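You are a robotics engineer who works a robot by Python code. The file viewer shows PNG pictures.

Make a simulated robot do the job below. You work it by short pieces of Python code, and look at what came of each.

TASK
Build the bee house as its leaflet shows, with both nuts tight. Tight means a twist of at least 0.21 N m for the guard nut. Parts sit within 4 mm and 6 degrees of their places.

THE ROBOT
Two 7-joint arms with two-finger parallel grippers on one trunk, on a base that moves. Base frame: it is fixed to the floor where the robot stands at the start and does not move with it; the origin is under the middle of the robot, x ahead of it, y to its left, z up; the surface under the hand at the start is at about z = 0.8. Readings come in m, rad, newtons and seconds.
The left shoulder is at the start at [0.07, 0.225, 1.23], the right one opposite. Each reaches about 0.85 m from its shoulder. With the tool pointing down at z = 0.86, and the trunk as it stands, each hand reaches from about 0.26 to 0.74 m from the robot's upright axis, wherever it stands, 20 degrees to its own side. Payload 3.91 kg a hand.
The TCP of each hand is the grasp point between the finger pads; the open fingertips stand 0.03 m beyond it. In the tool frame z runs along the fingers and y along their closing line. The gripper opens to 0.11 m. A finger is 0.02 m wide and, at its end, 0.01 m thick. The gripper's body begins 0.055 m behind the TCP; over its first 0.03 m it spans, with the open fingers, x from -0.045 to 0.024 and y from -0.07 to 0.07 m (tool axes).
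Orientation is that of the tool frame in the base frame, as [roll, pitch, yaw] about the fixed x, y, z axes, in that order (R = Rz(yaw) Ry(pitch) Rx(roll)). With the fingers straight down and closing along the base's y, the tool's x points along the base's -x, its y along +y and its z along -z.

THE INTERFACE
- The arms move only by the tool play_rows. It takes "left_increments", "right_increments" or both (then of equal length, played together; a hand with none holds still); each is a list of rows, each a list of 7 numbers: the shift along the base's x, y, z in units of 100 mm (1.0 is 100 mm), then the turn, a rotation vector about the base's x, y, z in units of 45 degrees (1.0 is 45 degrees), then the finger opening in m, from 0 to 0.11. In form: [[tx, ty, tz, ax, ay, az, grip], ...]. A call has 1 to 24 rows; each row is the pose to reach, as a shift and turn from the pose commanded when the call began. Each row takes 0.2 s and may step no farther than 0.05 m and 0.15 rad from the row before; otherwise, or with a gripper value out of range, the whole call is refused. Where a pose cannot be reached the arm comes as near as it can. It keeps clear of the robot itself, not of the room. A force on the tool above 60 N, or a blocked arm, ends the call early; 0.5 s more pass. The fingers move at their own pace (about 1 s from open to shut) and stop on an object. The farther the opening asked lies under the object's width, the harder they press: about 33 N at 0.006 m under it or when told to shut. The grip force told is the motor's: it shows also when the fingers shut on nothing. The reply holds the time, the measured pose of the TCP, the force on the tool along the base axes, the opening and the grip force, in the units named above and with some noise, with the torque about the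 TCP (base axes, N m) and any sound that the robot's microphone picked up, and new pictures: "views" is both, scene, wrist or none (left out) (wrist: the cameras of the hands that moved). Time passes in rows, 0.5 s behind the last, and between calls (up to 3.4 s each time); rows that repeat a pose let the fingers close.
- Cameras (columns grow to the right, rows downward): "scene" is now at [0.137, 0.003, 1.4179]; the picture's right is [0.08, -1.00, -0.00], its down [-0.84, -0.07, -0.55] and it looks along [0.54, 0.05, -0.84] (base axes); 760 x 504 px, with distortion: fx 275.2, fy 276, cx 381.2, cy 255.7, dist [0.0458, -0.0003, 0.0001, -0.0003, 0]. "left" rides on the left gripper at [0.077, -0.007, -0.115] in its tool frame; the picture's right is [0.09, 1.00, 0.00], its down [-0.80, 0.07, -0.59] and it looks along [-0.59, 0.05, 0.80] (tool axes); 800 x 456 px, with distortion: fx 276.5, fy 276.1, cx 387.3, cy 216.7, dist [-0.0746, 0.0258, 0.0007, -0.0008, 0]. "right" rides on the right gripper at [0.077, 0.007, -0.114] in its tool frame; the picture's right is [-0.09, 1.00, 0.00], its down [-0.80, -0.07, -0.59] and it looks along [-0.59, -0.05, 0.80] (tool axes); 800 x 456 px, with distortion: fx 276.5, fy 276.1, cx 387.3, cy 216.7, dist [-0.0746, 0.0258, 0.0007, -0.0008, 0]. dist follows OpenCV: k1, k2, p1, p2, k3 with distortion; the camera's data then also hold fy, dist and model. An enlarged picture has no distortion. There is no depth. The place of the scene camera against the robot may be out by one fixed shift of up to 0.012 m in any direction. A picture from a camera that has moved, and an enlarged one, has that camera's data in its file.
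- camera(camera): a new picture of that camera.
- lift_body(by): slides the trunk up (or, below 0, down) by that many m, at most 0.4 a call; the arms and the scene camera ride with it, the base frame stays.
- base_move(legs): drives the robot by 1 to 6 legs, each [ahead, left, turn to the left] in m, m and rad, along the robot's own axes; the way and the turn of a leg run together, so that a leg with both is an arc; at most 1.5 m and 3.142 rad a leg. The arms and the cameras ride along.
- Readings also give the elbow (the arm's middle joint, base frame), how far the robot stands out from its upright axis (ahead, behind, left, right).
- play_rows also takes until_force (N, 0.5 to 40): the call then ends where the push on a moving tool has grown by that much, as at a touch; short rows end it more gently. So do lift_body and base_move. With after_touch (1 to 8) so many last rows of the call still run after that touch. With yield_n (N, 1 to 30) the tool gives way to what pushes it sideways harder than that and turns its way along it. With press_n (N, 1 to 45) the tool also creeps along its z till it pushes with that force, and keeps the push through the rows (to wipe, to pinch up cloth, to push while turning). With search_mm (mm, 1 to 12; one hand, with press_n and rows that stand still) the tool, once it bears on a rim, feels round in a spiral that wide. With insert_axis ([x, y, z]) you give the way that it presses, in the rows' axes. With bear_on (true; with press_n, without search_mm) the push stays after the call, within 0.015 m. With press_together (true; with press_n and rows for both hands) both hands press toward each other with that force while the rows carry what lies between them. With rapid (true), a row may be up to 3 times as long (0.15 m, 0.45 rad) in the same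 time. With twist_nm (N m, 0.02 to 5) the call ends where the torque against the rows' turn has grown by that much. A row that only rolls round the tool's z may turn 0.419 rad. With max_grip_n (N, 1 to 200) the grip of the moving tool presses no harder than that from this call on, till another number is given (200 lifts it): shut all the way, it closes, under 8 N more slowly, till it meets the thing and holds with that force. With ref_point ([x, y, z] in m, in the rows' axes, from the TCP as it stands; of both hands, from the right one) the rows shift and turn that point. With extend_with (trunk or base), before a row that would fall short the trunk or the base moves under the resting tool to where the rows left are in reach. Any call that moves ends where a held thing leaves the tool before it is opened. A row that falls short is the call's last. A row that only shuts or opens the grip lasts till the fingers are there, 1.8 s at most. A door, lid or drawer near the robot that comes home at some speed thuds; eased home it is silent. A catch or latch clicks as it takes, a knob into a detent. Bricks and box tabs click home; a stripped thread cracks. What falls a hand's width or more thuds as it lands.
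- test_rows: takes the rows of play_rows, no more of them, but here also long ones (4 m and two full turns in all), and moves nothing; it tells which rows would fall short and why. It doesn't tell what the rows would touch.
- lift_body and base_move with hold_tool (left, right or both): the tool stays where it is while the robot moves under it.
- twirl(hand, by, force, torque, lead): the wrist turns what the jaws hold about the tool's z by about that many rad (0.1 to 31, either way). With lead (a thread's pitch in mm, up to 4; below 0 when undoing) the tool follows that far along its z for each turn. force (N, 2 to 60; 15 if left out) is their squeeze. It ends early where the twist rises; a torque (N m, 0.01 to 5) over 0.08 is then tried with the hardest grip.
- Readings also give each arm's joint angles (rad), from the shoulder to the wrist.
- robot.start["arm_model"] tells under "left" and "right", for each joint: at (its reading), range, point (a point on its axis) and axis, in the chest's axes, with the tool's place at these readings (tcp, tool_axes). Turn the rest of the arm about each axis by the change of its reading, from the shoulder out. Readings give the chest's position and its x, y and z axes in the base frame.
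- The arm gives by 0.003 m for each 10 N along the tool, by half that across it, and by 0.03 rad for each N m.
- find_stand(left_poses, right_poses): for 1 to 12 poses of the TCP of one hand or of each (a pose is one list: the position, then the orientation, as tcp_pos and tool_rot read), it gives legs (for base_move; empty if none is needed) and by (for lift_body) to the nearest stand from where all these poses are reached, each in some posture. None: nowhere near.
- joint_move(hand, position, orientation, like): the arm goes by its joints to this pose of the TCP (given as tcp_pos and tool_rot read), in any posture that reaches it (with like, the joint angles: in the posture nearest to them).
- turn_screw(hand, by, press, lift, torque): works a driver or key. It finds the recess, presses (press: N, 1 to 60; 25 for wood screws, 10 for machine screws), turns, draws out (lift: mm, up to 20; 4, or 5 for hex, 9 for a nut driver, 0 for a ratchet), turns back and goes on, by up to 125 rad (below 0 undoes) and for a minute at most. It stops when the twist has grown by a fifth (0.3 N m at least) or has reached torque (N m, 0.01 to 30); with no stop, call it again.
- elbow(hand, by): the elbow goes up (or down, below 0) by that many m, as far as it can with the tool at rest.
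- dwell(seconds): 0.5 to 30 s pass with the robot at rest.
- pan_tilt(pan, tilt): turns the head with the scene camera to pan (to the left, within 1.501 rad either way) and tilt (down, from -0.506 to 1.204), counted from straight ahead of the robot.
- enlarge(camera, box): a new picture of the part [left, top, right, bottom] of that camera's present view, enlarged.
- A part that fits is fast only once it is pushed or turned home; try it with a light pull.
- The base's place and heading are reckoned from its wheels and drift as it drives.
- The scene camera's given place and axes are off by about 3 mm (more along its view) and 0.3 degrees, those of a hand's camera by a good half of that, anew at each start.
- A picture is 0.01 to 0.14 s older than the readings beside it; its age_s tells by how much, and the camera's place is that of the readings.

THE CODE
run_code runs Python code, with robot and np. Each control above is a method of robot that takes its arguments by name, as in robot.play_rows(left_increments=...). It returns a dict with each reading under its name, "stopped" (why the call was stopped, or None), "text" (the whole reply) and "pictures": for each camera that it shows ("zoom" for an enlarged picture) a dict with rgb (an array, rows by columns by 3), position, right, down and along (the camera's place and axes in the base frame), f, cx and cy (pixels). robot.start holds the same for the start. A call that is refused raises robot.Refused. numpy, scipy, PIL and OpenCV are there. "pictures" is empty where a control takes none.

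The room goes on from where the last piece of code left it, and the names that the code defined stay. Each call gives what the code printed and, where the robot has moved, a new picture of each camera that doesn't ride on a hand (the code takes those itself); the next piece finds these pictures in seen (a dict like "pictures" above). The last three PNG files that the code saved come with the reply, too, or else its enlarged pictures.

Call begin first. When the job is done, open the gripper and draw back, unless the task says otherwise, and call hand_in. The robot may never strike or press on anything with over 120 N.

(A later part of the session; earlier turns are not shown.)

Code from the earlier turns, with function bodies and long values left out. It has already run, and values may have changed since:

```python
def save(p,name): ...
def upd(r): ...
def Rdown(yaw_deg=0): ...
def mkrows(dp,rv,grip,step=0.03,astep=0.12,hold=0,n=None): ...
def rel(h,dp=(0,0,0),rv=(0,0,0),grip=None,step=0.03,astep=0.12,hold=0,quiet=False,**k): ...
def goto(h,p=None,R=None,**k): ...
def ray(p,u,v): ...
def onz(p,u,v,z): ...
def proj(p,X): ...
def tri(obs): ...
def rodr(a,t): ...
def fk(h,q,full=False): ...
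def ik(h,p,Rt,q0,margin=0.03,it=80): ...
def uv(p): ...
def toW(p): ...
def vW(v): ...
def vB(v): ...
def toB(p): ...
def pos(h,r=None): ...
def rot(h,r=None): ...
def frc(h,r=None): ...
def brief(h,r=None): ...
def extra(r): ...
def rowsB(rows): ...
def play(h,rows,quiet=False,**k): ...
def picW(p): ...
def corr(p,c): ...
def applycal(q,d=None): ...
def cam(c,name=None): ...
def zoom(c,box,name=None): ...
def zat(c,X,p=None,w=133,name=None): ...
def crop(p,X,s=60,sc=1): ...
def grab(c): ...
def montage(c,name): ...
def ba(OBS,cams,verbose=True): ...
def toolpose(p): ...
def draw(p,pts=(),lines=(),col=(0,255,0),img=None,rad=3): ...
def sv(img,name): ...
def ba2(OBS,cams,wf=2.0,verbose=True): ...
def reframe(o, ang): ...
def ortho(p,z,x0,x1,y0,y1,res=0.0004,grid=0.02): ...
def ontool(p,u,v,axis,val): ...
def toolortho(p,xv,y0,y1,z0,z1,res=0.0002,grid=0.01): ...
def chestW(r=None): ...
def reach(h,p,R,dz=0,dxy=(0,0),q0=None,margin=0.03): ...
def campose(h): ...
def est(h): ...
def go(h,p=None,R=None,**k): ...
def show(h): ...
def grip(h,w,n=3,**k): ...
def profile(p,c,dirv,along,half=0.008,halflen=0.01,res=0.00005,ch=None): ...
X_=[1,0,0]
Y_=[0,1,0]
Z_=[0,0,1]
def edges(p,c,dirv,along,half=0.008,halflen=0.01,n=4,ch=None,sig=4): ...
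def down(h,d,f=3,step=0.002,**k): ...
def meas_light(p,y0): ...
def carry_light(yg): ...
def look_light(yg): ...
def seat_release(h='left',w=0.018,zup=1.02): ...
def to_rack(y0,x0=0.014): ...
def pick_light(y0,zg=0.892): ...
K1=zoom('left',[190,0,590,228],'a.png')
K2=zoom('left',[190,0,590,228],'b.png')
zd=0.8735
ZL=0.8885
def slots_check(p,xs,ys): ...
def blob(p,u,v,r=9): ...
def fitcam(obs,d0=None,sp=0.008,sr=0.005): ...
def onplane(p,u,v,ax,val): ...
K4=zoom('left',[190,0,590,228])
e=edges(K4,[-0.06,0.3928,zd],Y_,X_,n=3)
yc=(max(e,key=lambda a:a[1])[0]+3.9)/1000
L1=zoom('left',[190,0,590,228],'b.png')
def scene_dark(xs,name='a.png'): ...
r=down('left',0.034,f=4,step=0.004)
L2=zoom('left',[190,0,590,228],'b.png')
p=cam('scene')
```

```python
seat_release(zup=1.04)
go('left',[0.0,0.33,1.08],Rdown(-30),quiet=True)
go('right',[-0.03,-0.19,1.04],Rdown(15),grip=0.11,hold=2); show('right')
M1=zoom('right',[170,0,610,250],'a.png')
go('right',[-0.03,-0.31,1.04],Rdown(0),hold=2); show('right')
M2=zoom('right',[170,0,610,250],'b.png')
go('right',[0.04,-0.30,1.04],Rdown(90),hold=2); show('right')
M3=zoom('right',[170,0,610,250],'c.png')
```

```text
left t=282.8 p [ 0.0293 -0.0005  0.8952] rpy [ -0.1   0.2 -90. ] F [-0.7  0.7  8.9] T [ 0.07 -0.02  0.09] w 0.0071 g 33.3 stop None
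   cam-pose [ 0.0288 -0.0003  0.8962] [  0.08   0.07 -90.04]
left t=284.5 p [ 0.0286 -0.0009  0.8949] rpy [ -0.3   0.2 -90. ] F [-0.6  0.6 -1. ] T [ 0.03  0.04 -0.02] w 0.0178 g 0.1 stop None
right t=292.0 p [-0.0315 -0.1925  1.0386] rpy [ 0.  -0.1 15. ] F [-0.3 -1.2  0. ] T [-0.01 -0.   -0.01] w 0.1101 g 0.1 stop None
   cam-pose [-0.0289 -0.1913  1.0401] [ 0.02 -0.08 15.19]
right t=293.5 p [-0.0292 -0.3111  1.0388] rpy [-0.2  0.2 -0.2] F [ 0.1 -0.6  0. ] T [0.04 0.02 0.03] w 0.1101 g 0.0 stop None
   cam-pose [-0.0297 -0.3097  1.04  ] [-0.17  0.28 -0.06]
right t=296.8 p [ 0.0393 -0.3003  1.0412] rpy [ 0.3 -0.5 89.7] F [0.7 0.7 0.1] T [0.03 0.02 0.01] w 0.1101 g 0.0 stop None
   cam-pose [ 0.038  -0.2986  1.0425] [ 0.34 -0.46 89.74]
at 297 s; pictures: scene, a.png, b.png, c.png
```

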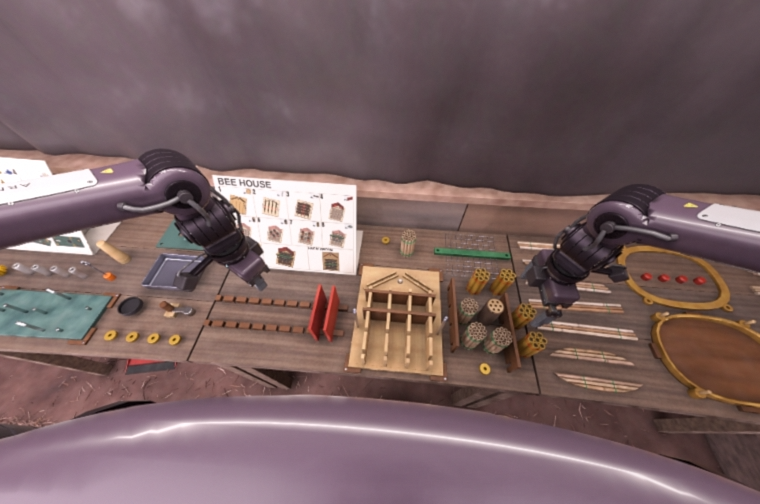

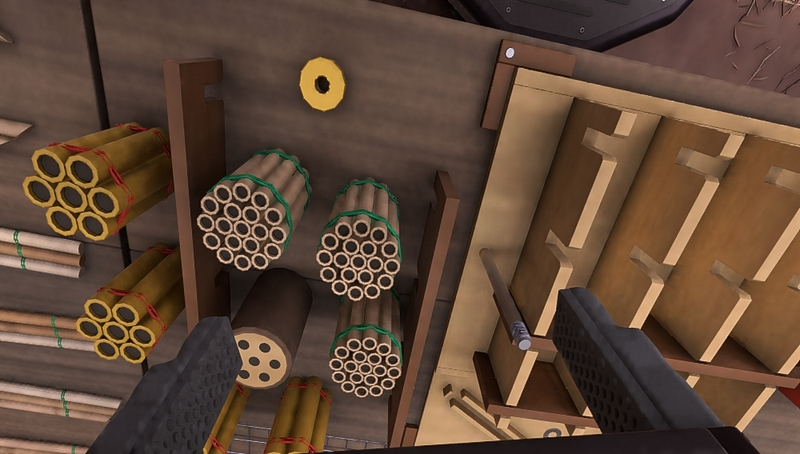

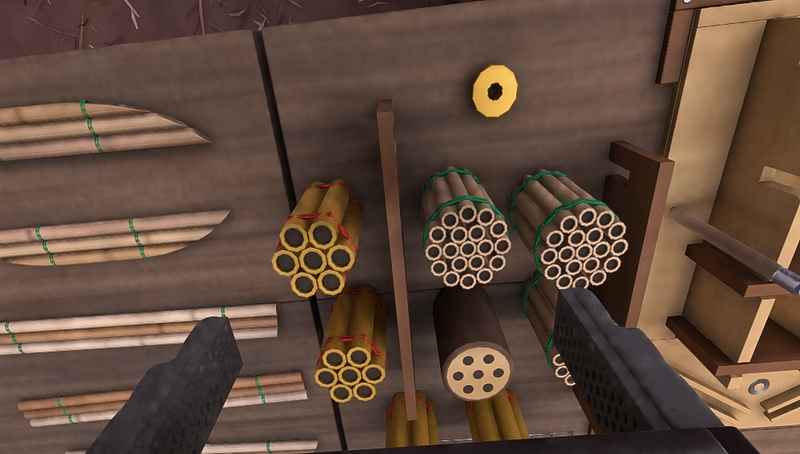

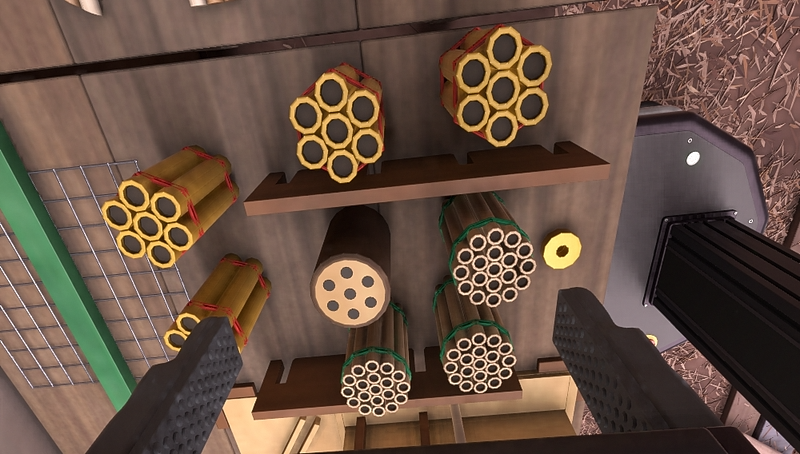

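```python
T={'D3 front':[(M1,454,198),(M2,668,162),(M3,521,386)],
'D3 back':[(M3,253,414)],
'D4 front':[(M1,171,62),(M2,385,113),(M3,607,170)],
'D4 back':[(M2,412,419),(M3,245,209)],
'reedA':[(M1,359,257),(M2,585,249),(M3,480,362)],
'reedB':[(M1,242,225),(M2,468,249),(M3,494,267)],
'reedC':[(M1,365,366),(M3,376,387)],
'log':[(M1,255,362),(M2,478,374),(M3,350,292)],
'bamA':[(M1,71,195),(M2,313,259),(M3,503,87)],
'bamB':[(M1,116,332),(M2,350,376),(M3,337,130)],
'nut':[(M1,322,83),(M2,495,91),(M3,562,250)]}
OB={}
for k,o in T.items():
    if len(o)>1: X,e=tri(o); OB[k]=X; print(k,X,e)
print('D3 back',onz(M3,253,414,zd),'D3 front',onz(M3,521,386,zd))
print('bamC',onz(M3,147,224,OB['bamA'][2]),'bamD',onz(M3,200,338,OB['bamA'][2]))
sv(ortho(M3,OB['bamA'][2],-0.12,0.20,-0.40,-0.12,res=0.0004,grid=0.02),'a.png')
```

```text
D3 front [-0.0452 -0.159   0.8676] [1.71, 2.19, 3.48]
D4 front [-0.0824 -0.3102  0.8743] [0.4, 0.49, 0.46]
D4 back [ 0.1223 -0.3091  0.8705] [0.74, 0.74]
reedA [-0.0108 -0.207   0.8983] [0.27, 0.44, 0.21]
reedB [-0.0174 -0.2707  0.8994] [0.2, 0.46, 0.34]
reedC [ 0.0588 -0.1942  0.8989] [0.32, 0.32]
log [ 0.0661 -0.2637  0.8997] [1.46, 0.9, 0.58]
bamA [-0.0186 -0.3562  0.8998] [0.79, 0.75, 0.61]
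bamB [ 0.0597 -0.3465  0.9   ] [0.72, 0.48, 0.37]
nut [-0.0826 -0.2442  0.8148] [0.49, 0.5, 0.39]
D3 back [ 0.1578 -0.1607  0.8735] D3 front [-0.045  -0.1671  0.8735]
bamC [ 0.1673 -0.3128  0.8998] bamD [ 0.1625 -0.2428  0.8998]
at 297 s; pictures: a.png
```

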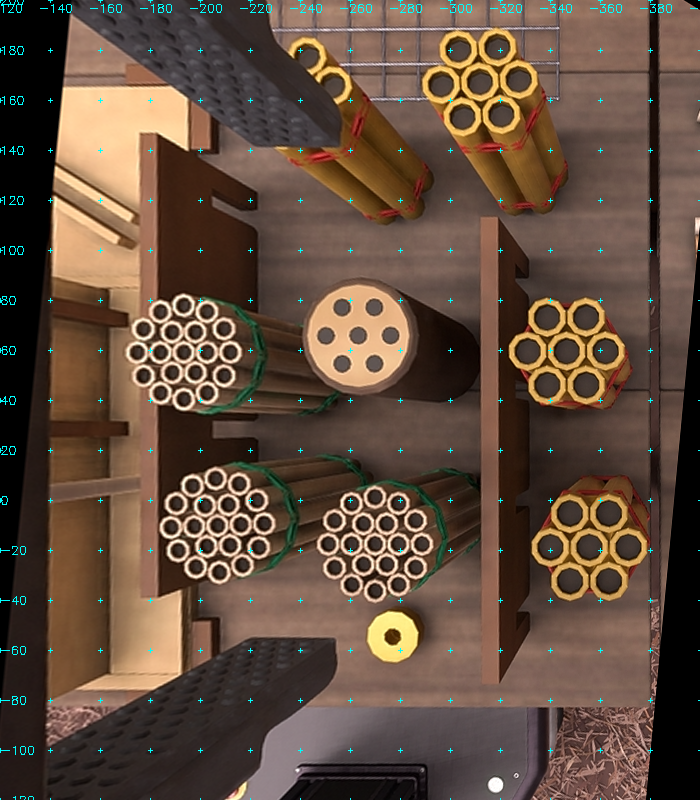

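```python
go('right',[0.0196,-0.3097,1.02],Rdown(0),grip=0.022,quiet=True)
go('right',[0.0196,-0.3097,0.945],Rdown(0),hold=2); show('right')
N1=zoom('right',[190,0,590,228],'a.png')
for x in (-0.06,-0.02,0.02,0.06): print(x,edges(N1,[x,-0.3097,zd],Y_,X_,n=3))
for q in [(245,202),(246,216),(609,163),(606,178)]: print(onz(M3,*q,zd))
for q in [(252,409),(253,419),(521,379),(519,391)]: print(onz(M3,*q,zd))
```

```text
right t=301.3 p [ 0.0191 -0.3116  0.946 ] rpy [ 0.  -0.2  0. ] F [0.4 0.4 0.6] T [-0.01  0.02  0.03] w 0.0217 g 0.1 stop None
   cam-pose [ 0.0196 -0.3114  0.9463] [ 0.03 -0.07  0.11]
-0.06 [(-315.3, -5), (-314.6, 91), (-307.0, -38)]
-0.02 [(-314.6, 82), (-313.8, -3), (-306.9, -43)]
0.02 [(-314.45, 58), (-307.5, 3), (-306.65, -12)]
0.06 [(-314.3, 66), (-306.7, -66), (-305.9, 24)]
[ 0.1207 -0.3129  0.8735]
[ 0.1223 -0.3052  0.8735]
[-0.0834 -0.3139  0.8735]
[-0.083  -0.3062  0.8735]
[ 0.1573 -0.1655  0.8735]
[ 0.1591 -0.1558  0.8735]
[-0.0446 -0.1734  0.8735]
[-0.0438 -0.1626  0.8735]
at 301 s; pictures: scene, a.png
```

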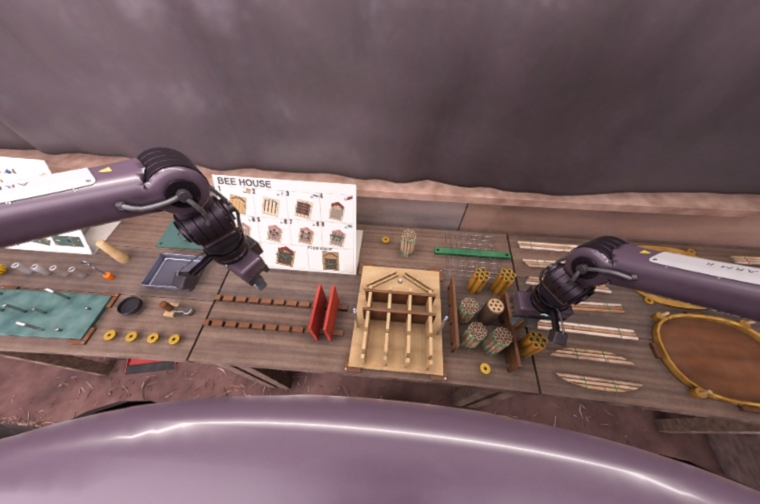

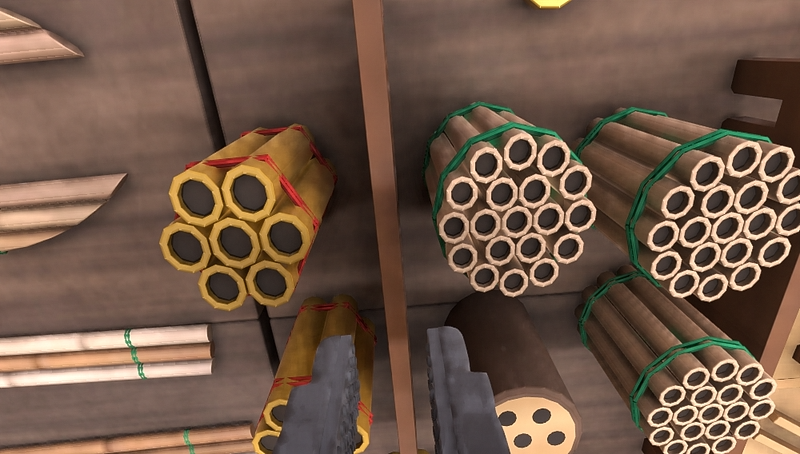

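```python
r=rel('right',[0,0.0008,-0.0635],step=0.005,until_force=3); show('right')
N2=zoom('right',[190,0,590,228],'a.png')
for x in (-0.05,-0.02): print(x,edges(N2,[x,-0.3097,zd],Y_,X_,n=3))
if not r['stopped']:
    grip('right',0.0); show('right')
    rel('right',[0,0,0.02],step=0.005)
    zoom('right',[190,0,590,228],'b.png')
```

```text
right t=304.4 p [ 0.0203 -0.3095  0.8818] rpy [ 0.1 -0.2  0. ] F [-0.1 -0.5  0.3] T [-0.01 -0.01  0.03] w 0.0217 g 0.1 stop None
   cam-pose [ 0.0198 -0.3086  0.8818] [ 0.1  -0.16  0.12]
-0.05 [(-313.9, 100), (-306.25, -50), (-305.25, -16)]
-0.02 [(-313.85, 94), (-306.2, -49), (-305.05, -13)]
right t=305.5 p [ 0.0204 -0.3096  0.882 ] rpy [ 0.  -0.1  0. ] F [0. 0. 0.] T [ 0.   -0.05 -0.02] w 0.007 g 32.6 stop None
   cam-pose [ 0.0199 -0.3086  0.8821] [ 0.07 -0.12  0.12]
right t=306.7 p [ 0.0182 -0.3107  0.9023] rpy [ 0.  -0.1  0. ] F [ 0.6 -0.7 -0.4] T [0.03 0.01 0.01] w 0.007 g 32.9 stop None
at 307 s; pictures: scene, a.png, b.png
```

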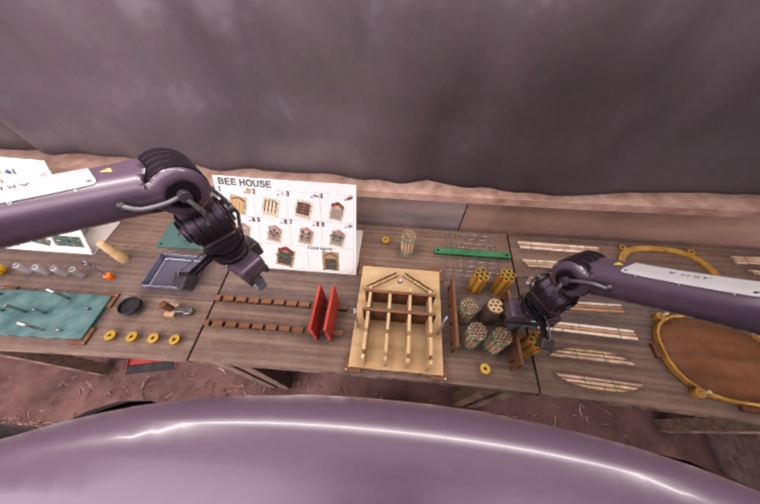

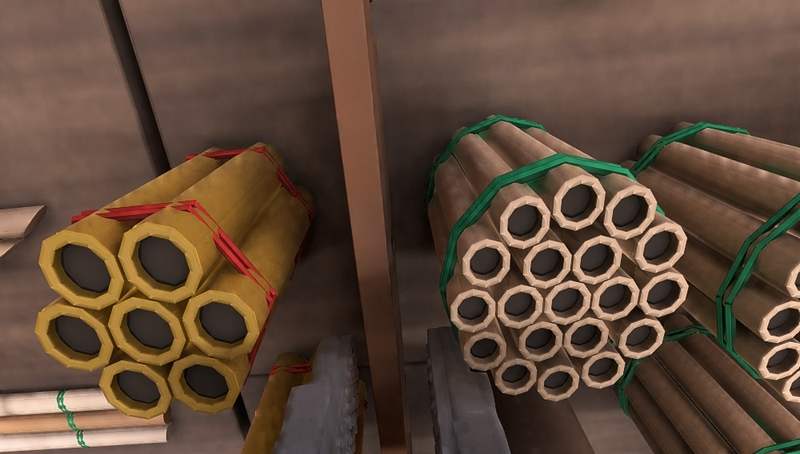

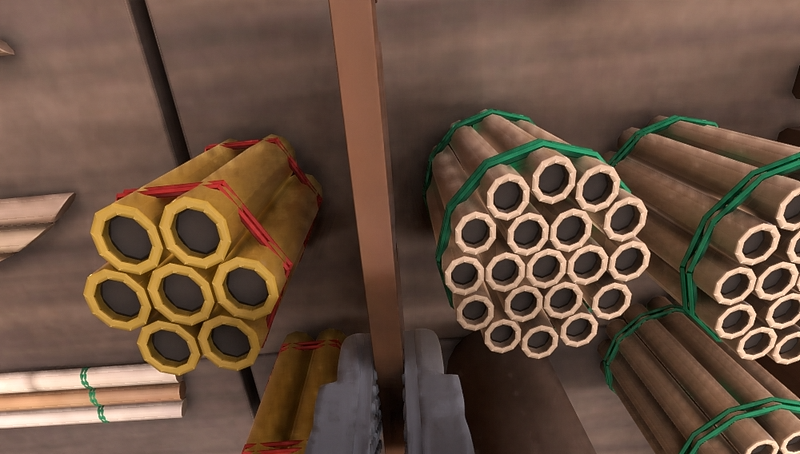

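```python
rel('right',[0,0,0.09],step=0.012,quiet=True)
go('right',[0.0196,-0.31,1.06],quiet=True)
go('right',[0.0,-0.22,1.06],Rdown(90),quiet=True)
go('right',[-0.0287,0.0,1.06],Rdown(90),hold=1,quiet=True)
go('right',[-0.0287,0.0,0.982],Rdown(90),step=0.02,hold=2); show('right')
L1=zoom('right',[190,0,590,228],'b.png')
slots_check(L1,[-0.086],[0.086,0.0287,-0.0287,-0.086])
t,R=toolpose(L1)
for y in (-0.07,-0.03): print('held',edges(L1,[t[0],y,t[2]-0.0085],X_,Y_,half=0.007,halflen=0.008,n=3))
for y in (-0.058,0.0,0.058): print('placed',edges(L1,[0.0287,y,ZL],X_,Y_,half=0.007,halflen=0.008,n=3))
SZ=scene_dark(-0.0287)
```

```text
right t=316.8 p [-0.0273  0.0003  0.9801] rpy [-0.  -0.1 90.3] F [-0.   0.1 -0.8] T [ 0.   -0.01 -0.01] w 0.007 g 32.9 stop None
   cam-pose [-0.0286  0.0002  0.9805] [-0.09 -0.06 90.31]
slot -0.086 0.086 [(-92.65, -84), (-91.1, -9), (-81.3, 80), (-80.15, -21)]
slot -0.086 0.0287 [(-92.75, -104), (-89.15, 29), (-85.35, -61), (-84.65, 68)]
slot -0.086 -0.0287 [(-92.8, -90), (-85.35, -54), (-84.75, 62), (-80.75, 27)]
slot -0.086 -0.086 [(-92.8, -91), (-82.65, -13), (-81.6, 148), (-80.25, -19)]
held [(-33.37, -46), (-32.22, -25), (-24.22, 86)]
held [(-32.32, -43), (-24.92, -11), (-24.37, 57)]
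placed [(24.0, 95), (31.4, -27), (32.0, 14)]
placed [(23.8, 86), (24.55, -8), (31.3, -37)]
placed [(23.6, 66), (24.45, -8), (31.1, -35)]
dark end [(103.5, 51), (104.4, -9)] [(107.8, -7), (109.7, 9)]
dark end [(-103.5, -7), (-101.4, 7)] [(-103.35, -4), (-101.5, 16)]
light [(78.85, 24), (83.4, 94), (91.15, -24)]
light [(24.65, -25), (25.45, 108), (33.35, -50)]
light [(-32.4, 53), (-24.85, 16), (-21.4, -24)]
light [(-90.65, -8), (-89.85, 7), (-82.8, 19)]
at 317 s; pictures: scene, b.png, a.png
```

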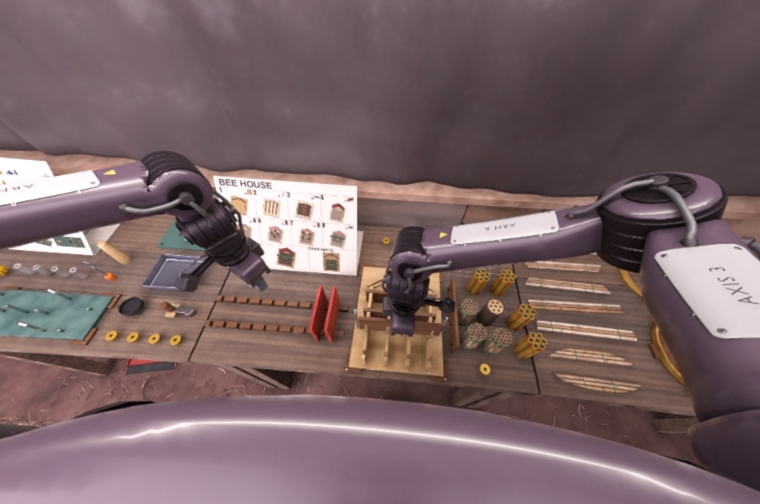

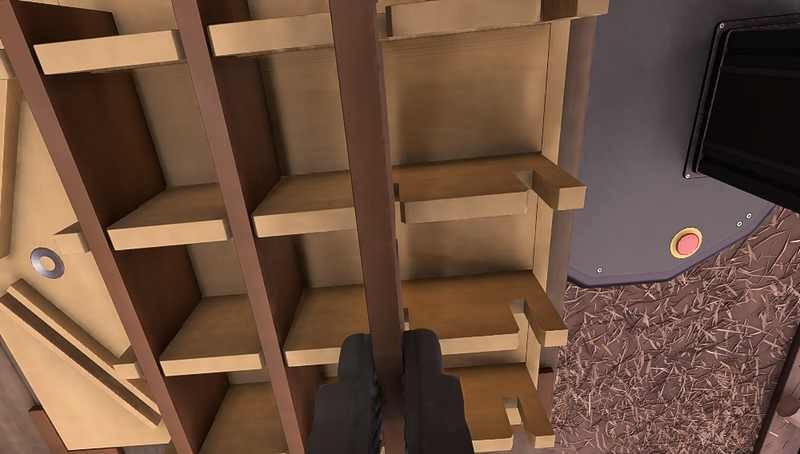

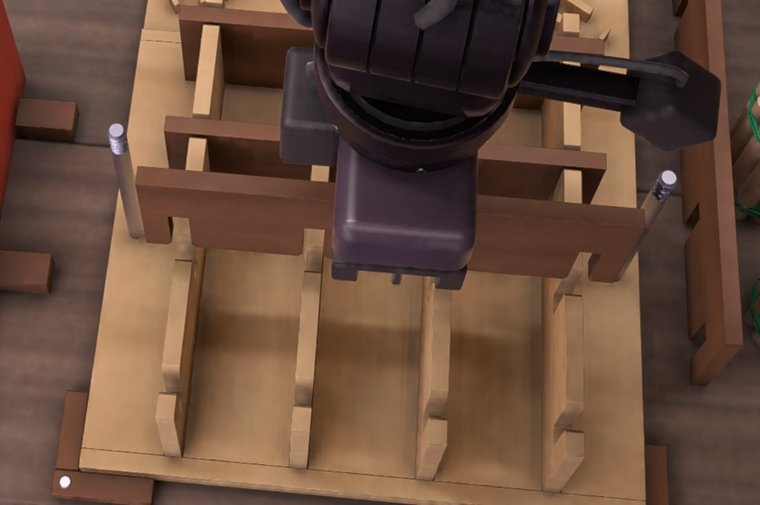

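```python
rel('right',[-0.0011,-0.0005,-0.004],[0,0,np.radians(-0.3)],hold=2); show('right')
r=down('right',0.033,f=4,step=0.004)
L2=zoom('right',[190,0,590,228],'b.png')
slots_check(L2,[-0.086],[0.0287,-0.0287])
if not r['stopped']:
    down('right',0.052,f=6,step=0.003)
p=cam('scene'); zat('scene',[-0.03,0,0.88],p,w=126,name='a.png');
```

```text
right t=317.4 p [-0.0291 -0.001   0.9775] rpy [ 0.  -0.1 89.6] F [-1.1 -0.8 -1.7] T [ 0.02 -0.    0.  ] w 0.007 g 32.7 stop None
   cam-pose [-0.0308  0.0003  0.9778] [ 0.09 -0.12 89.89]
right t=320.1 p [-0.0305  0.0003  0.9436] rpy [ 0.  -0.1 89.6] F [-0.5 -0.1 -0.1] T [ 0.04  0.03 -0.03] w 0.007 g 32.3 stop None
   cam-pose [-0.0302 -0.0001  0.9446] [ 0.01 -0.07 89.85]
slot -0.086 0.0287 [(-92.3, -93), (-88.55, 97), (-83.15, -66), (-82.55, 61)]
slot -0.086 -0.0287 [(-92.35, -98), (-86.4, 21), (-83.05, -64), (-82.5, 65)]
right t=324.4 p [-0.03   -0.0028  0.8954] rpy [ 0.  -0.1 89.7] F [ 0.1 -0.6 -0.3] T [-0.04 -0.01  0.03] w 0.007 g 33.0 stop stopped in row 18 (right hand): the force on the tool changed by as much as was asked; the commanded pose now lies on the row's line, as far along as the tool got
  >> stopped in row 18 (right hand): the force on the tool changed by as much as was asked; the commanded pose now lies on the row's line, as far along as the tool got
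   cam-pose [-0.0305  0.0001  0.8967] [ 0.16 -0.03 89.92]
at 324 s; pictures: scene, b.png, a.png
```

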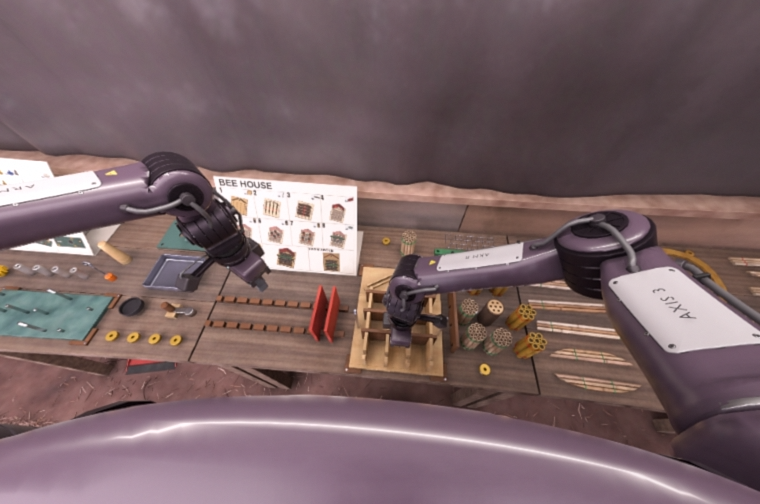

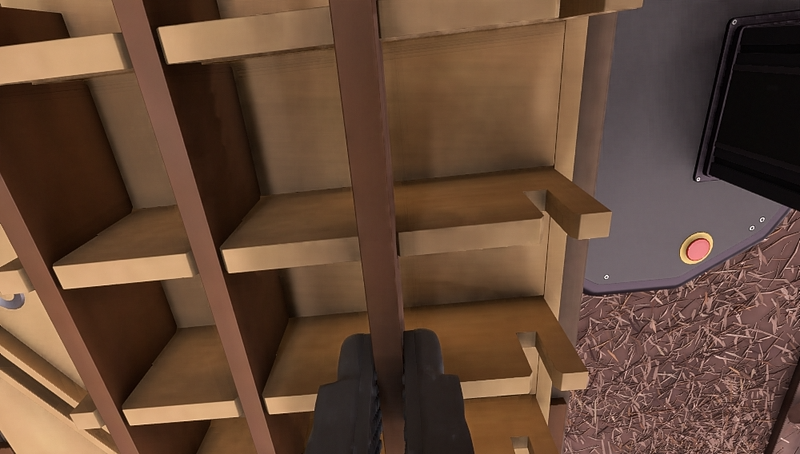

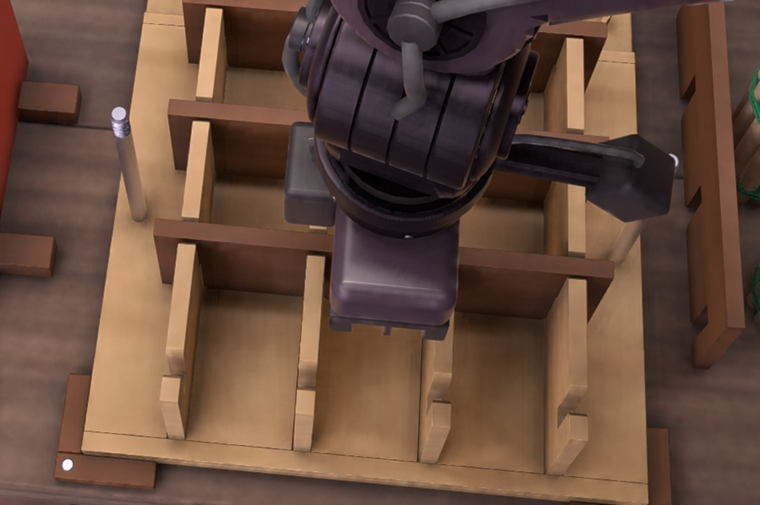

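```python
seat_release('right',zup=1.03)
for z in (0.896,0.98,1.05): print(z,reach('right',[-0.086,0.05,z],Rdown(90)))
go('right',[0.03,-0.16,1.03],Rdown(30),grip=0.022,quiet=True)
go('right',[0.02,-0.16,1.02],Rdown(0),hold=2); show('right')
N0=zoom('right',[190,0,590,228],'b.png')
go('right',[0.107,-0.16,1.02],Rdown(0),quiet=True)
go('right',[0.107,-0.16,0.945],Rdown(0),hold=2); show('right')
N1=zoom('right',[190,0,590,228],'a.png')
for x in (0.035,0.07,0.11,0.14): print(x,edges(N1,[x,-0.160,zd],Y_,X_,n=3))
for x in (-0.03,0.035,0.07): print('N0',x,edges(N0,[x,-0.160,zd],Y_,X_,n=3))
print('front',edges(N0,[-0.045,-0.160,zd],X_,Y_,halflen=0.002,n=3),'back',edges(N1,[0.158,-0.160,zd],X_,Y_,halflen=0.002,n=3))
```

```text
right t=325.6 p [-0.0299 -0.0026  0.8953] rpy [ 0.  -0.1 89.7] F [-0.4 -1.7  8.6] T [ 0.04  0.04 -0.06] w 0.007 g 33.0 stop None
   cam-pose [-0.0304  0.0002  0.8968] [ 0.17 -0.05 89.94]
right t=327.7 p [-0.0296 -0.0029  0.8958] rpy [ 0.1  0.  89.7] F [ 0.4  0.5 -0.3] T [-0.02  0.01 -0.04] w 0.0179 g 0.2 stop None
0.896 (array([ 1.1571,  0.0395, -2.097 ,  1.4695, -0.9885, -0.3557,  1.4397]), np.float64(1.1963206442880654e-05))
0.98 (array([ 1.3124,  0.0969, -1.9872,  1.7077, -1.1608, -0.3106,  1.6053]), np.float64(0.00015325377653627498))
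1.05 (array([ 1.4346,  0.1292, -1.8753,  1.8593, -1.2937, -0.2176,  1.7256]), np.float64(0.0001231340972450553))
right t=334.3 p [ 0.0185 -0.1588  1.019 ] rpy [-0.4  0.1 -0.4] F [0.5 0.9 0.2] T [ 0.01 -0.02  0.01] w 0.0222 g 0.1 stop None
   cam-pose [ 0.02   -0.1578  1.019 ] [-0.31  0.19 -0.16]
right t=336.8 p [ 0.1072 -0.1596  0.9454] rpy [ 0.3 -0.2 -0.3] F [-0.9 -0.1  0. ] T [-0.02  0.    0.01] w 0.0222 g 0.0 stop None
   cam-pose [ 0.108  -0.1586  0.946 ] [ 0.12 -0.21  0.  ]
0.035 [(-162.5, 95), (-154.8, -42), (-153.9, -8)]
0.07 [(-162.35, 76), (-154.6, -32), (-153.8, -21)]
0.11 [(-162.5, -8), (-161.85, 14), (-153.65, -13)]
0.14 [(-162.2, -36), (-161.55, 11), (-153.7, 25)]
N0 -0.03 [(-162.75, 74), (-155.05, -22), (-154.1, -16)]
N0 0.035 [(-162.5, 92), (-154.8, -28), (-153.55, -18)]
N0 0.07 [(-162.25, 52), (-154.65, -31), (-153.45, -10)]
front [(-49.85, -10), (-47.9, 10), (-45.35, 31)] back [(160.65, -12), (161.35, 35), (162.9, 6)]
at 337 s; pictures: scene, b.png, a.png
```

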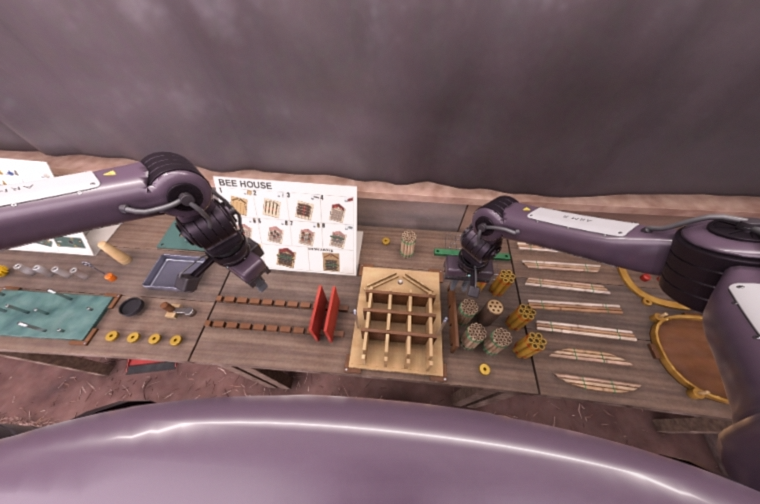

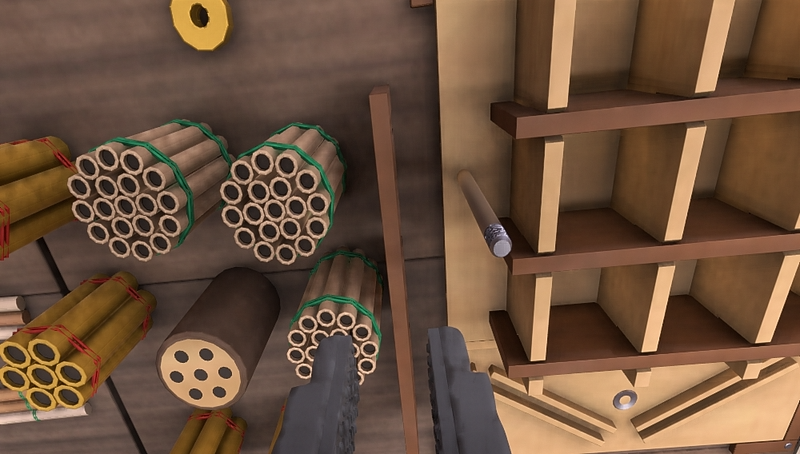

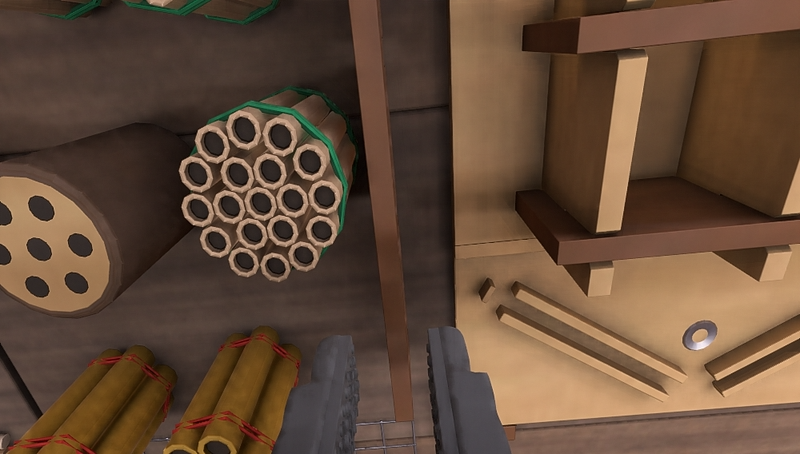

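```python
r=rel('right',[-0.001,0.0004,-0.0645],[0,0,np.radians(0.25)],step=0.005,until_force=3); show('right')
if not r['stopped']:
    grip('right',0.0); show('right')
    rel('right',[0,0,0.02],step=0.005)
    zoom('right',[190,0,590,228],'b.png')
    rel('right',[0,0.002,0.09],step=0.012,quiet=True)
    go('right',[0.107,-0.157,1.06])
    p=cam('scene'); zat('scene',[0.05,-0.16,0.95],p,w=200,name='a.png');
```

```text
right t=340.5 p [ 0.1059 -0.1603  0.8796] rpy [ 0.  -0.1  0.3] F [ 0.8  0.2 -0.3] T [-0.02  0.   -0.05] w 0.0222 g 0.2 stop None
   cam-pose [ 0.1065 -0.1586  0.8811] [ 0.17 -0.05  0.46]
right t=341.7 p [ 0.1055 -0.16    0.8799] rpy [ 0.  -0.1  0.3] F [-1.2  0.6 -0.1] T [-0.   -0.02 -0.02] w 0.0069 g 33.2 stop None
   cam-pose [ 0.1061 -0.1585  0.8814] [ 0.14 -0.04  0.46]
right t=343.1 p [ 0.1056 -0.161   0.9009] rpy [ 0.  -0.1  0.3] F [ 0.4 -0.5  0.2] T [ 0.02 -0.04  0.  ] w 0.0069 g 32.9 stop None
right t=346.3 p [ 0.1068 -0.1578  1.0594] rpy [ 0.  -0.1  0.3] F [-0.2 -0.6 -0.7] T [ 0.01 -0.06  0.02] w 0.0069 g 32.7 stop None
at 346 s; pictures: scene, b.png, a.png
```

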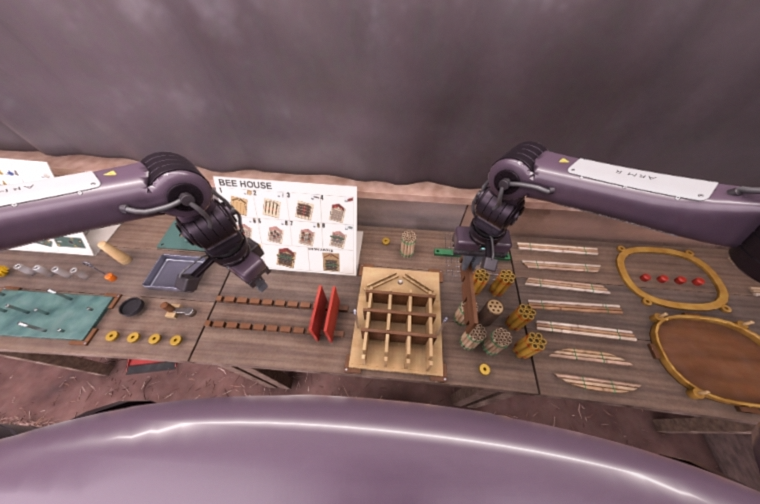

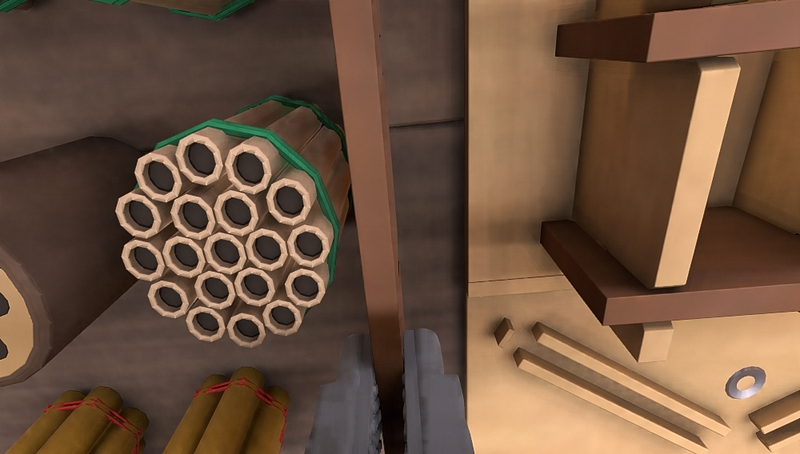

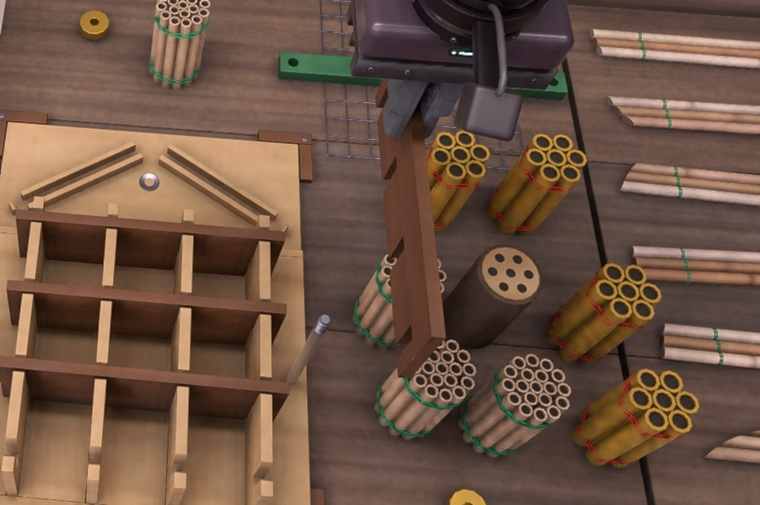

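```python
go('right',[0.02,-0.08,1.06],Rdown(90),quiet=True)
go('right',[-0.0865,0.0495,1.06],Rdown(90),hold=1,quiet=True)
go('right',[-0.0865,0.0495,0.982],Rdown(90),step=0.02,hold=2); show('right')
L1=zoom('right',[190,0,590,228],'b.png')
t,R=toolpose(L1)
for y in (-0.02,0.02): print('held',edges(L1,[t[0],y,t[2]-0.0075],X_,Y_,half=0.007,halflen=0.008,n=3))
for y in (0.0,0.058): print('placed',edges(L1,[-0.0287,y,ZL],X_,Y_,half=0.007,halflen=0.008,n=3))
SZ=scene_dark(-0.086)
for y in (0.095,-0.095): print('top edge',y,edges(SZ,[-0.090,y,0.975],Z_,Y_,half=0.02,halflen=0.003,n=3))
```

```text
right t=352.6 p [-0.086   0.0504  0.9806] rpy [ 0.1  0.  90.2] F [-0.7  0.4 -0.2] T [ 0.   -0.02  0.  ] w 0.0069 g 33.1 stop None
   cam-pose [-0.088   0.0516  0.982 ] [ 0.16  0.1  90.34]
held [(-92.79, -55), (-91.54, -32), (-83.64, 138)]
held [(-92.84, -32), (-91.69, -63), (-83.84, 92)]
placed [(-34.35, 86), (-33.6, -5), (-26.85, -36)]
placed [(-34.3, 72), (-33.5, -6), (-26.75, -43)]
dark end [(104.65, 103), (105.65, -4)] [(98.45, 1), (104.7, 26)]
dark end [(-102.8, 20), (-101.75, -65)] [(-103.45, 12), (-101.55, -8)]
light [(81.9, 21), (84.7, -18), (90.5, -16)]
light [(24.8, 64), (26.15, -64), (35.6, -1)]
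light [(-33.2, 72), (-25.35, -29), (-21.8, -13)]
light [(-91.9, -12), (-90.9, 64), (-83.05, -45)]
top edge 0.095 [(959.7, -1), (970.45, 7), (973.0, -1)]
top edge -0.095 [(971.75, 2), (973.45, -1), (974.7, -1)]
at 353 s; pictures: scene, b.png, a.png
```

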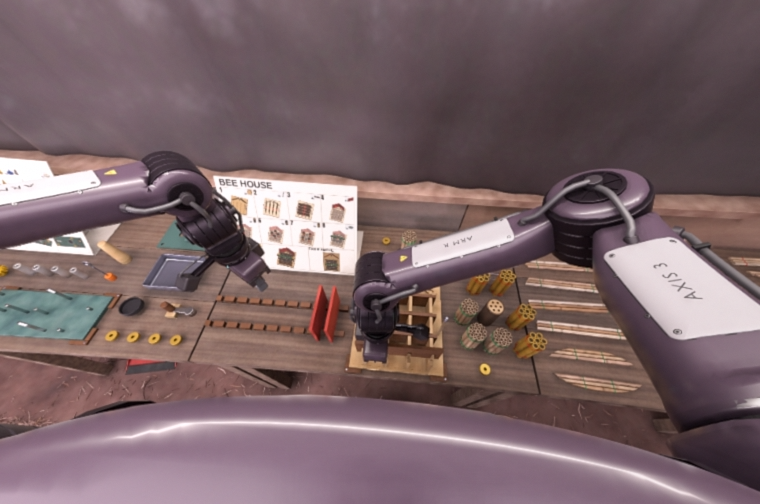

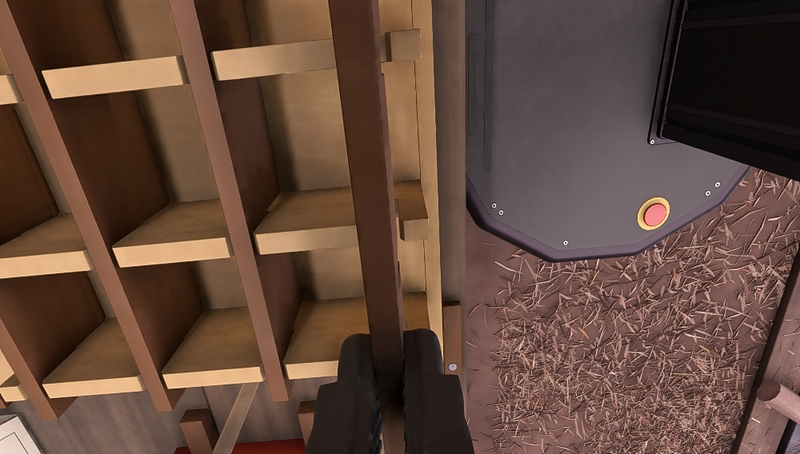

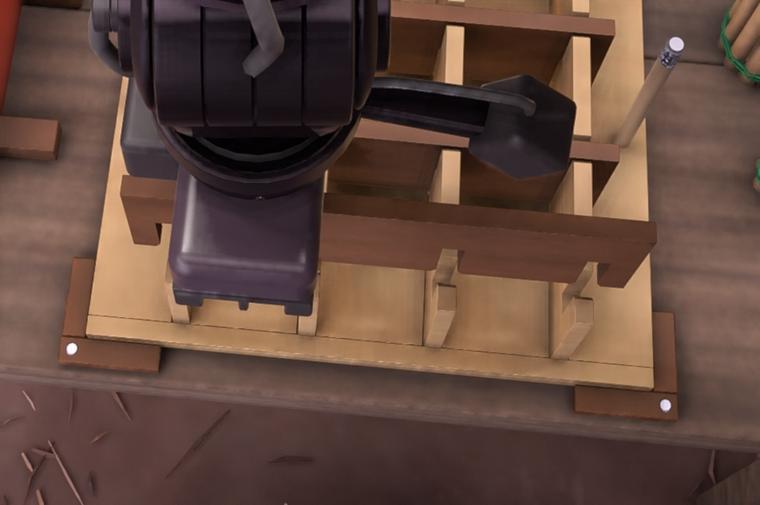

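```python
rel('right',[0.0002,-0.0019,-0.004],[0,0,np.radians(-0.3)],hold=2); show('right')
r=down('right',0.033,f=3,step=0.004)
L2=zoom('right',[190,0,590,228],'b.png')
if not r['stopped']:
    down('right',0.052,f=4,step=0.003)
p=cam('scene'); zat('scene',[-0.07,0,0.88],p,w=126,name='a.png');
```

```text
right t=353.3 p [-0.0859  0.047   0.976 ] rpy [-0.   0.1 89.7] F [ 0.4  0.5 -1.2] T [ 0.02 -0.    0.  ] w 0.0069 g 32.8 stop None
   cam-pose [-0.0871  0.049   0.9765] [ 0.11  0.11 89.89]
right t=355.4 p [-0.0852  0.0478  0.9436] rpy [-0.   0.1 89.7] F [ 0.5 -0.2 -0.2] T [ 0.02  0.03 -0.03] w 0.0069 g 33.4 stop None
   cam-pose [-0.0862  0.0488  0.9443] [ 0.17  0.04 89.72]
right t=359.6 p [-0.0867  0.0486  0.8946] rpy [-0.  -0.1 89.9] F [-0.1  1.3 -1.1] T [ 0.1  -0.02  0.07] w 0.0069 g 32.6 stop stopped in row 18 (right hand): the force on the tool changed by as much as was asked; the commanded pose now lies on the row's line, as far along as the tool got
  >> stopped in row 18 (right hand): the force on the tool changed by as much as was asked; the commanded pose now lies on the row's line, as far along as the tool got
   cam-pose [-0.0873  0.05    0.8957] [ 0.21 -0.05 89.89]
at 360 s; pictures: scene, b.png, a.png
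```

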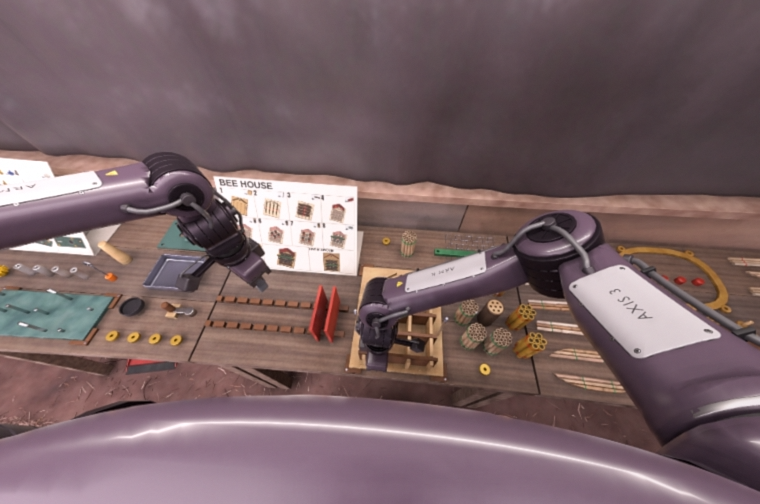

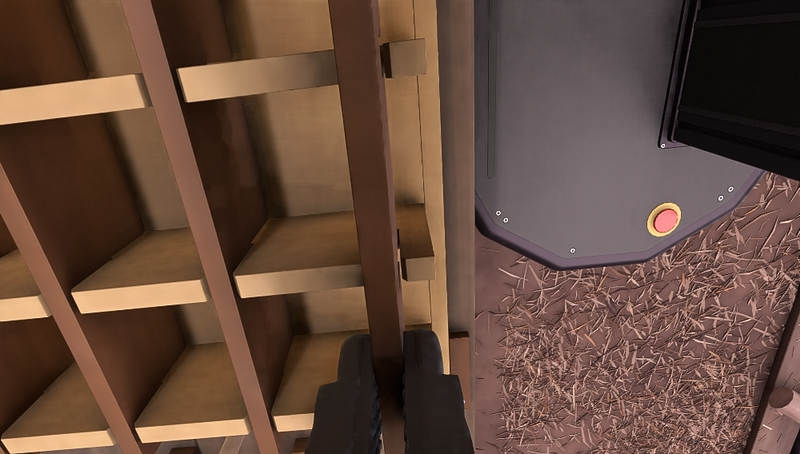

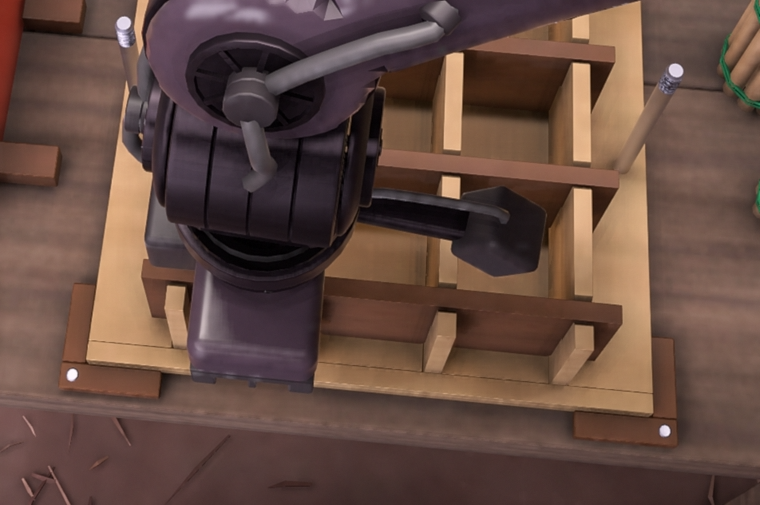

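```python
rel('right',[0,0,-0.0012],step=0.001,hold=3)
rel('right',[0,0,0.001],hold=1,quiet=True)
grip('right',0.018)
rel('right',[0,0,0.03],step=0.01,quiet=True)
go('right',[-0.086,0.05,1.03],quiet=True)
go('right',[0.16,-0.04,1.02],Rdown(90),grip=0.11,hold=3); show('right')
Q1=zoom('right',[220,0,560,194],'a.png')
go('right',[0.16,0.06,1.02],Rdown(90),hold=3); show('right')
Q2=zoom('right',[220,0,560,194],'b.png')
```

```text
right t=360.7 p [-0.0869  0.0486  0.8945] rpy [ 0.1 -0.1 89.8] F [ 0.1 -0.6  4.6] T [ 0.12 -0.03  0.04] w 0.0069 g 33.3 stop None
right t=362.6 p [-0.0869  0.0483  0.8942] rpy [ 0.2  0.1 89.8] F [ 0.9 -0.9  0.5] T [ 0.01 -0.01 -0.03] w 0.0183 g 0.0 stop None
right t=367.3 p [ 0.1608 -0.0407  1.019 ] rpy [-0.1  0.1 90. ] F [ 0.1  0.  -1.2] T [-0.    0.01 -0.02] w 0.1096 g 0.0 stop None
   cam-pose [ 0.1594 -0.037   1.0207] [ 0.05  0.13 90.21]
right t=369.6 p [0.1595 0.0574 1.021 ] rpy [-0.3 -0.4 90. ] F [ 0.5 -0.7  0.6] T [ 0.03 -0.   -0.01] w 0.1096 g 0.1 stop None
   cam-pose [0.1583 0.0589 1.0209] [-0.27 -0.34 90.05]
at 370 s; pictures: scene, a.png, b.png
```

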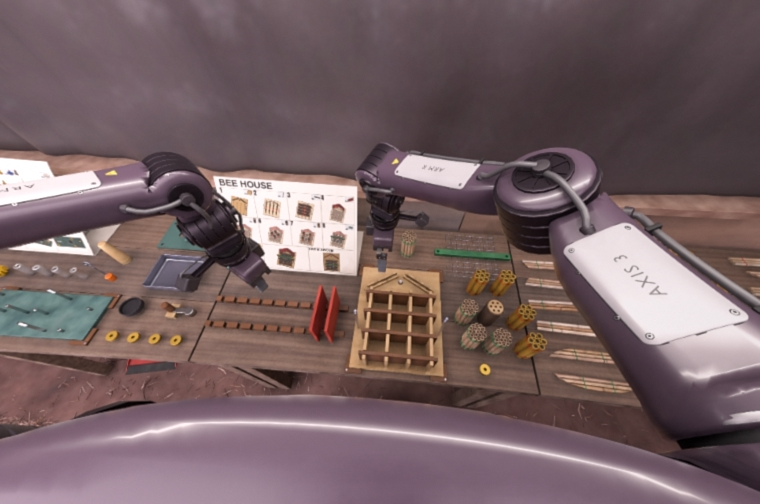

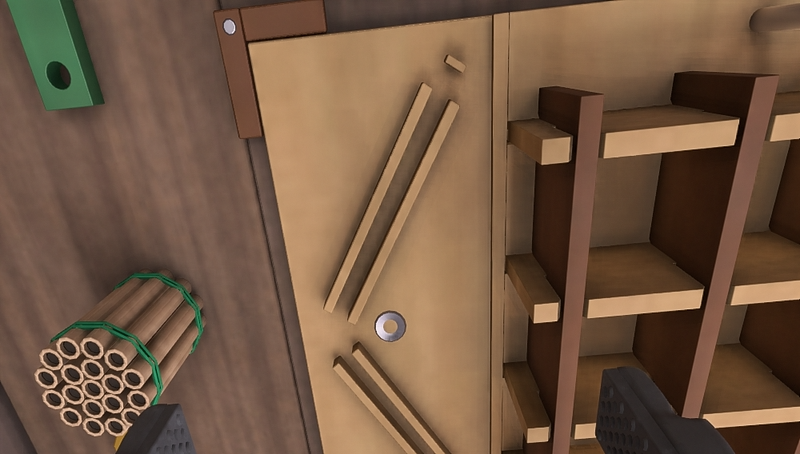

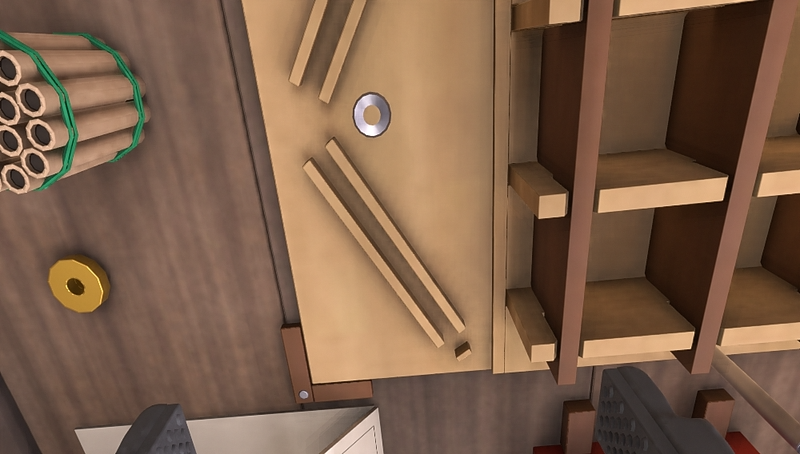

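```python
for a,b in [((347,321),(319,101)),((356,325),(328,104)),((324,309),(289,83)),((333,313),(298,86)),((333,364),(303,165)),((391,326),(372,114))]:
    print(tri([(Q1,*a),(Q2,*b)]))
ZR=0.816
a=ortho(Q1,ZR,0.10,0.22,-0.13,0.03,res=0.0002,grid=0.01); sv(a,'a.png')
b=ortho(Q2,ZR,0.10,0.22,-0.03,0.13,res=0.0002,grid=0.01); sv(b,'b.png')
print('reed4',tri([(Q1,90,388),(Q2,-1,125)]), onz(Q1,90,388,0.8995),'nut2',onz(Q2,76,286,0.8145))
for n,p,q in [('R1 front',K1,(9,252)),('R2 front',K1,(123,262)),('R1 back',K2,(47,327)),('R2 back',K2,(150,336)),('R1 front',K4,(0,0))][:4]: print(n,onz(p,*q,0.906))
```

```text
(array([ 0.1855, -0.0068,  0.8187]), [0.27, 0.27])
(array([ 0.181 , -0.0056,  0.8225]), [0.09, 0.09])
(array([ 0.1969, -0.0144,  0.8194]), [0.05, 0.05])
(array([ 0.1924, -0.0131,  0.8231]), [0.39, 0.39])
(array([0.1967, 0.017 , 0.8174]), [0.05, 0.05])
(array([0.163 , 0.0004, 0.8116]), [0.0, 0.0])
reed4 (array([ 0.29  , -0.0126,  0.893 ]), [2.61, 2.61]) [ 0.2892 -0.0149  0.8995] nut2 [0.3246 0.0617 0.8145]
R1 front [-0.046   0.1918  0.906 ]
R2 front [-0.046   0.2324  0.906 ]
R1 back [0.0827 0.1925 0.906 ]
R2 back [0.0829 0.2333 0.906 ]
at 370 s; pictures: a.png, b.png
```

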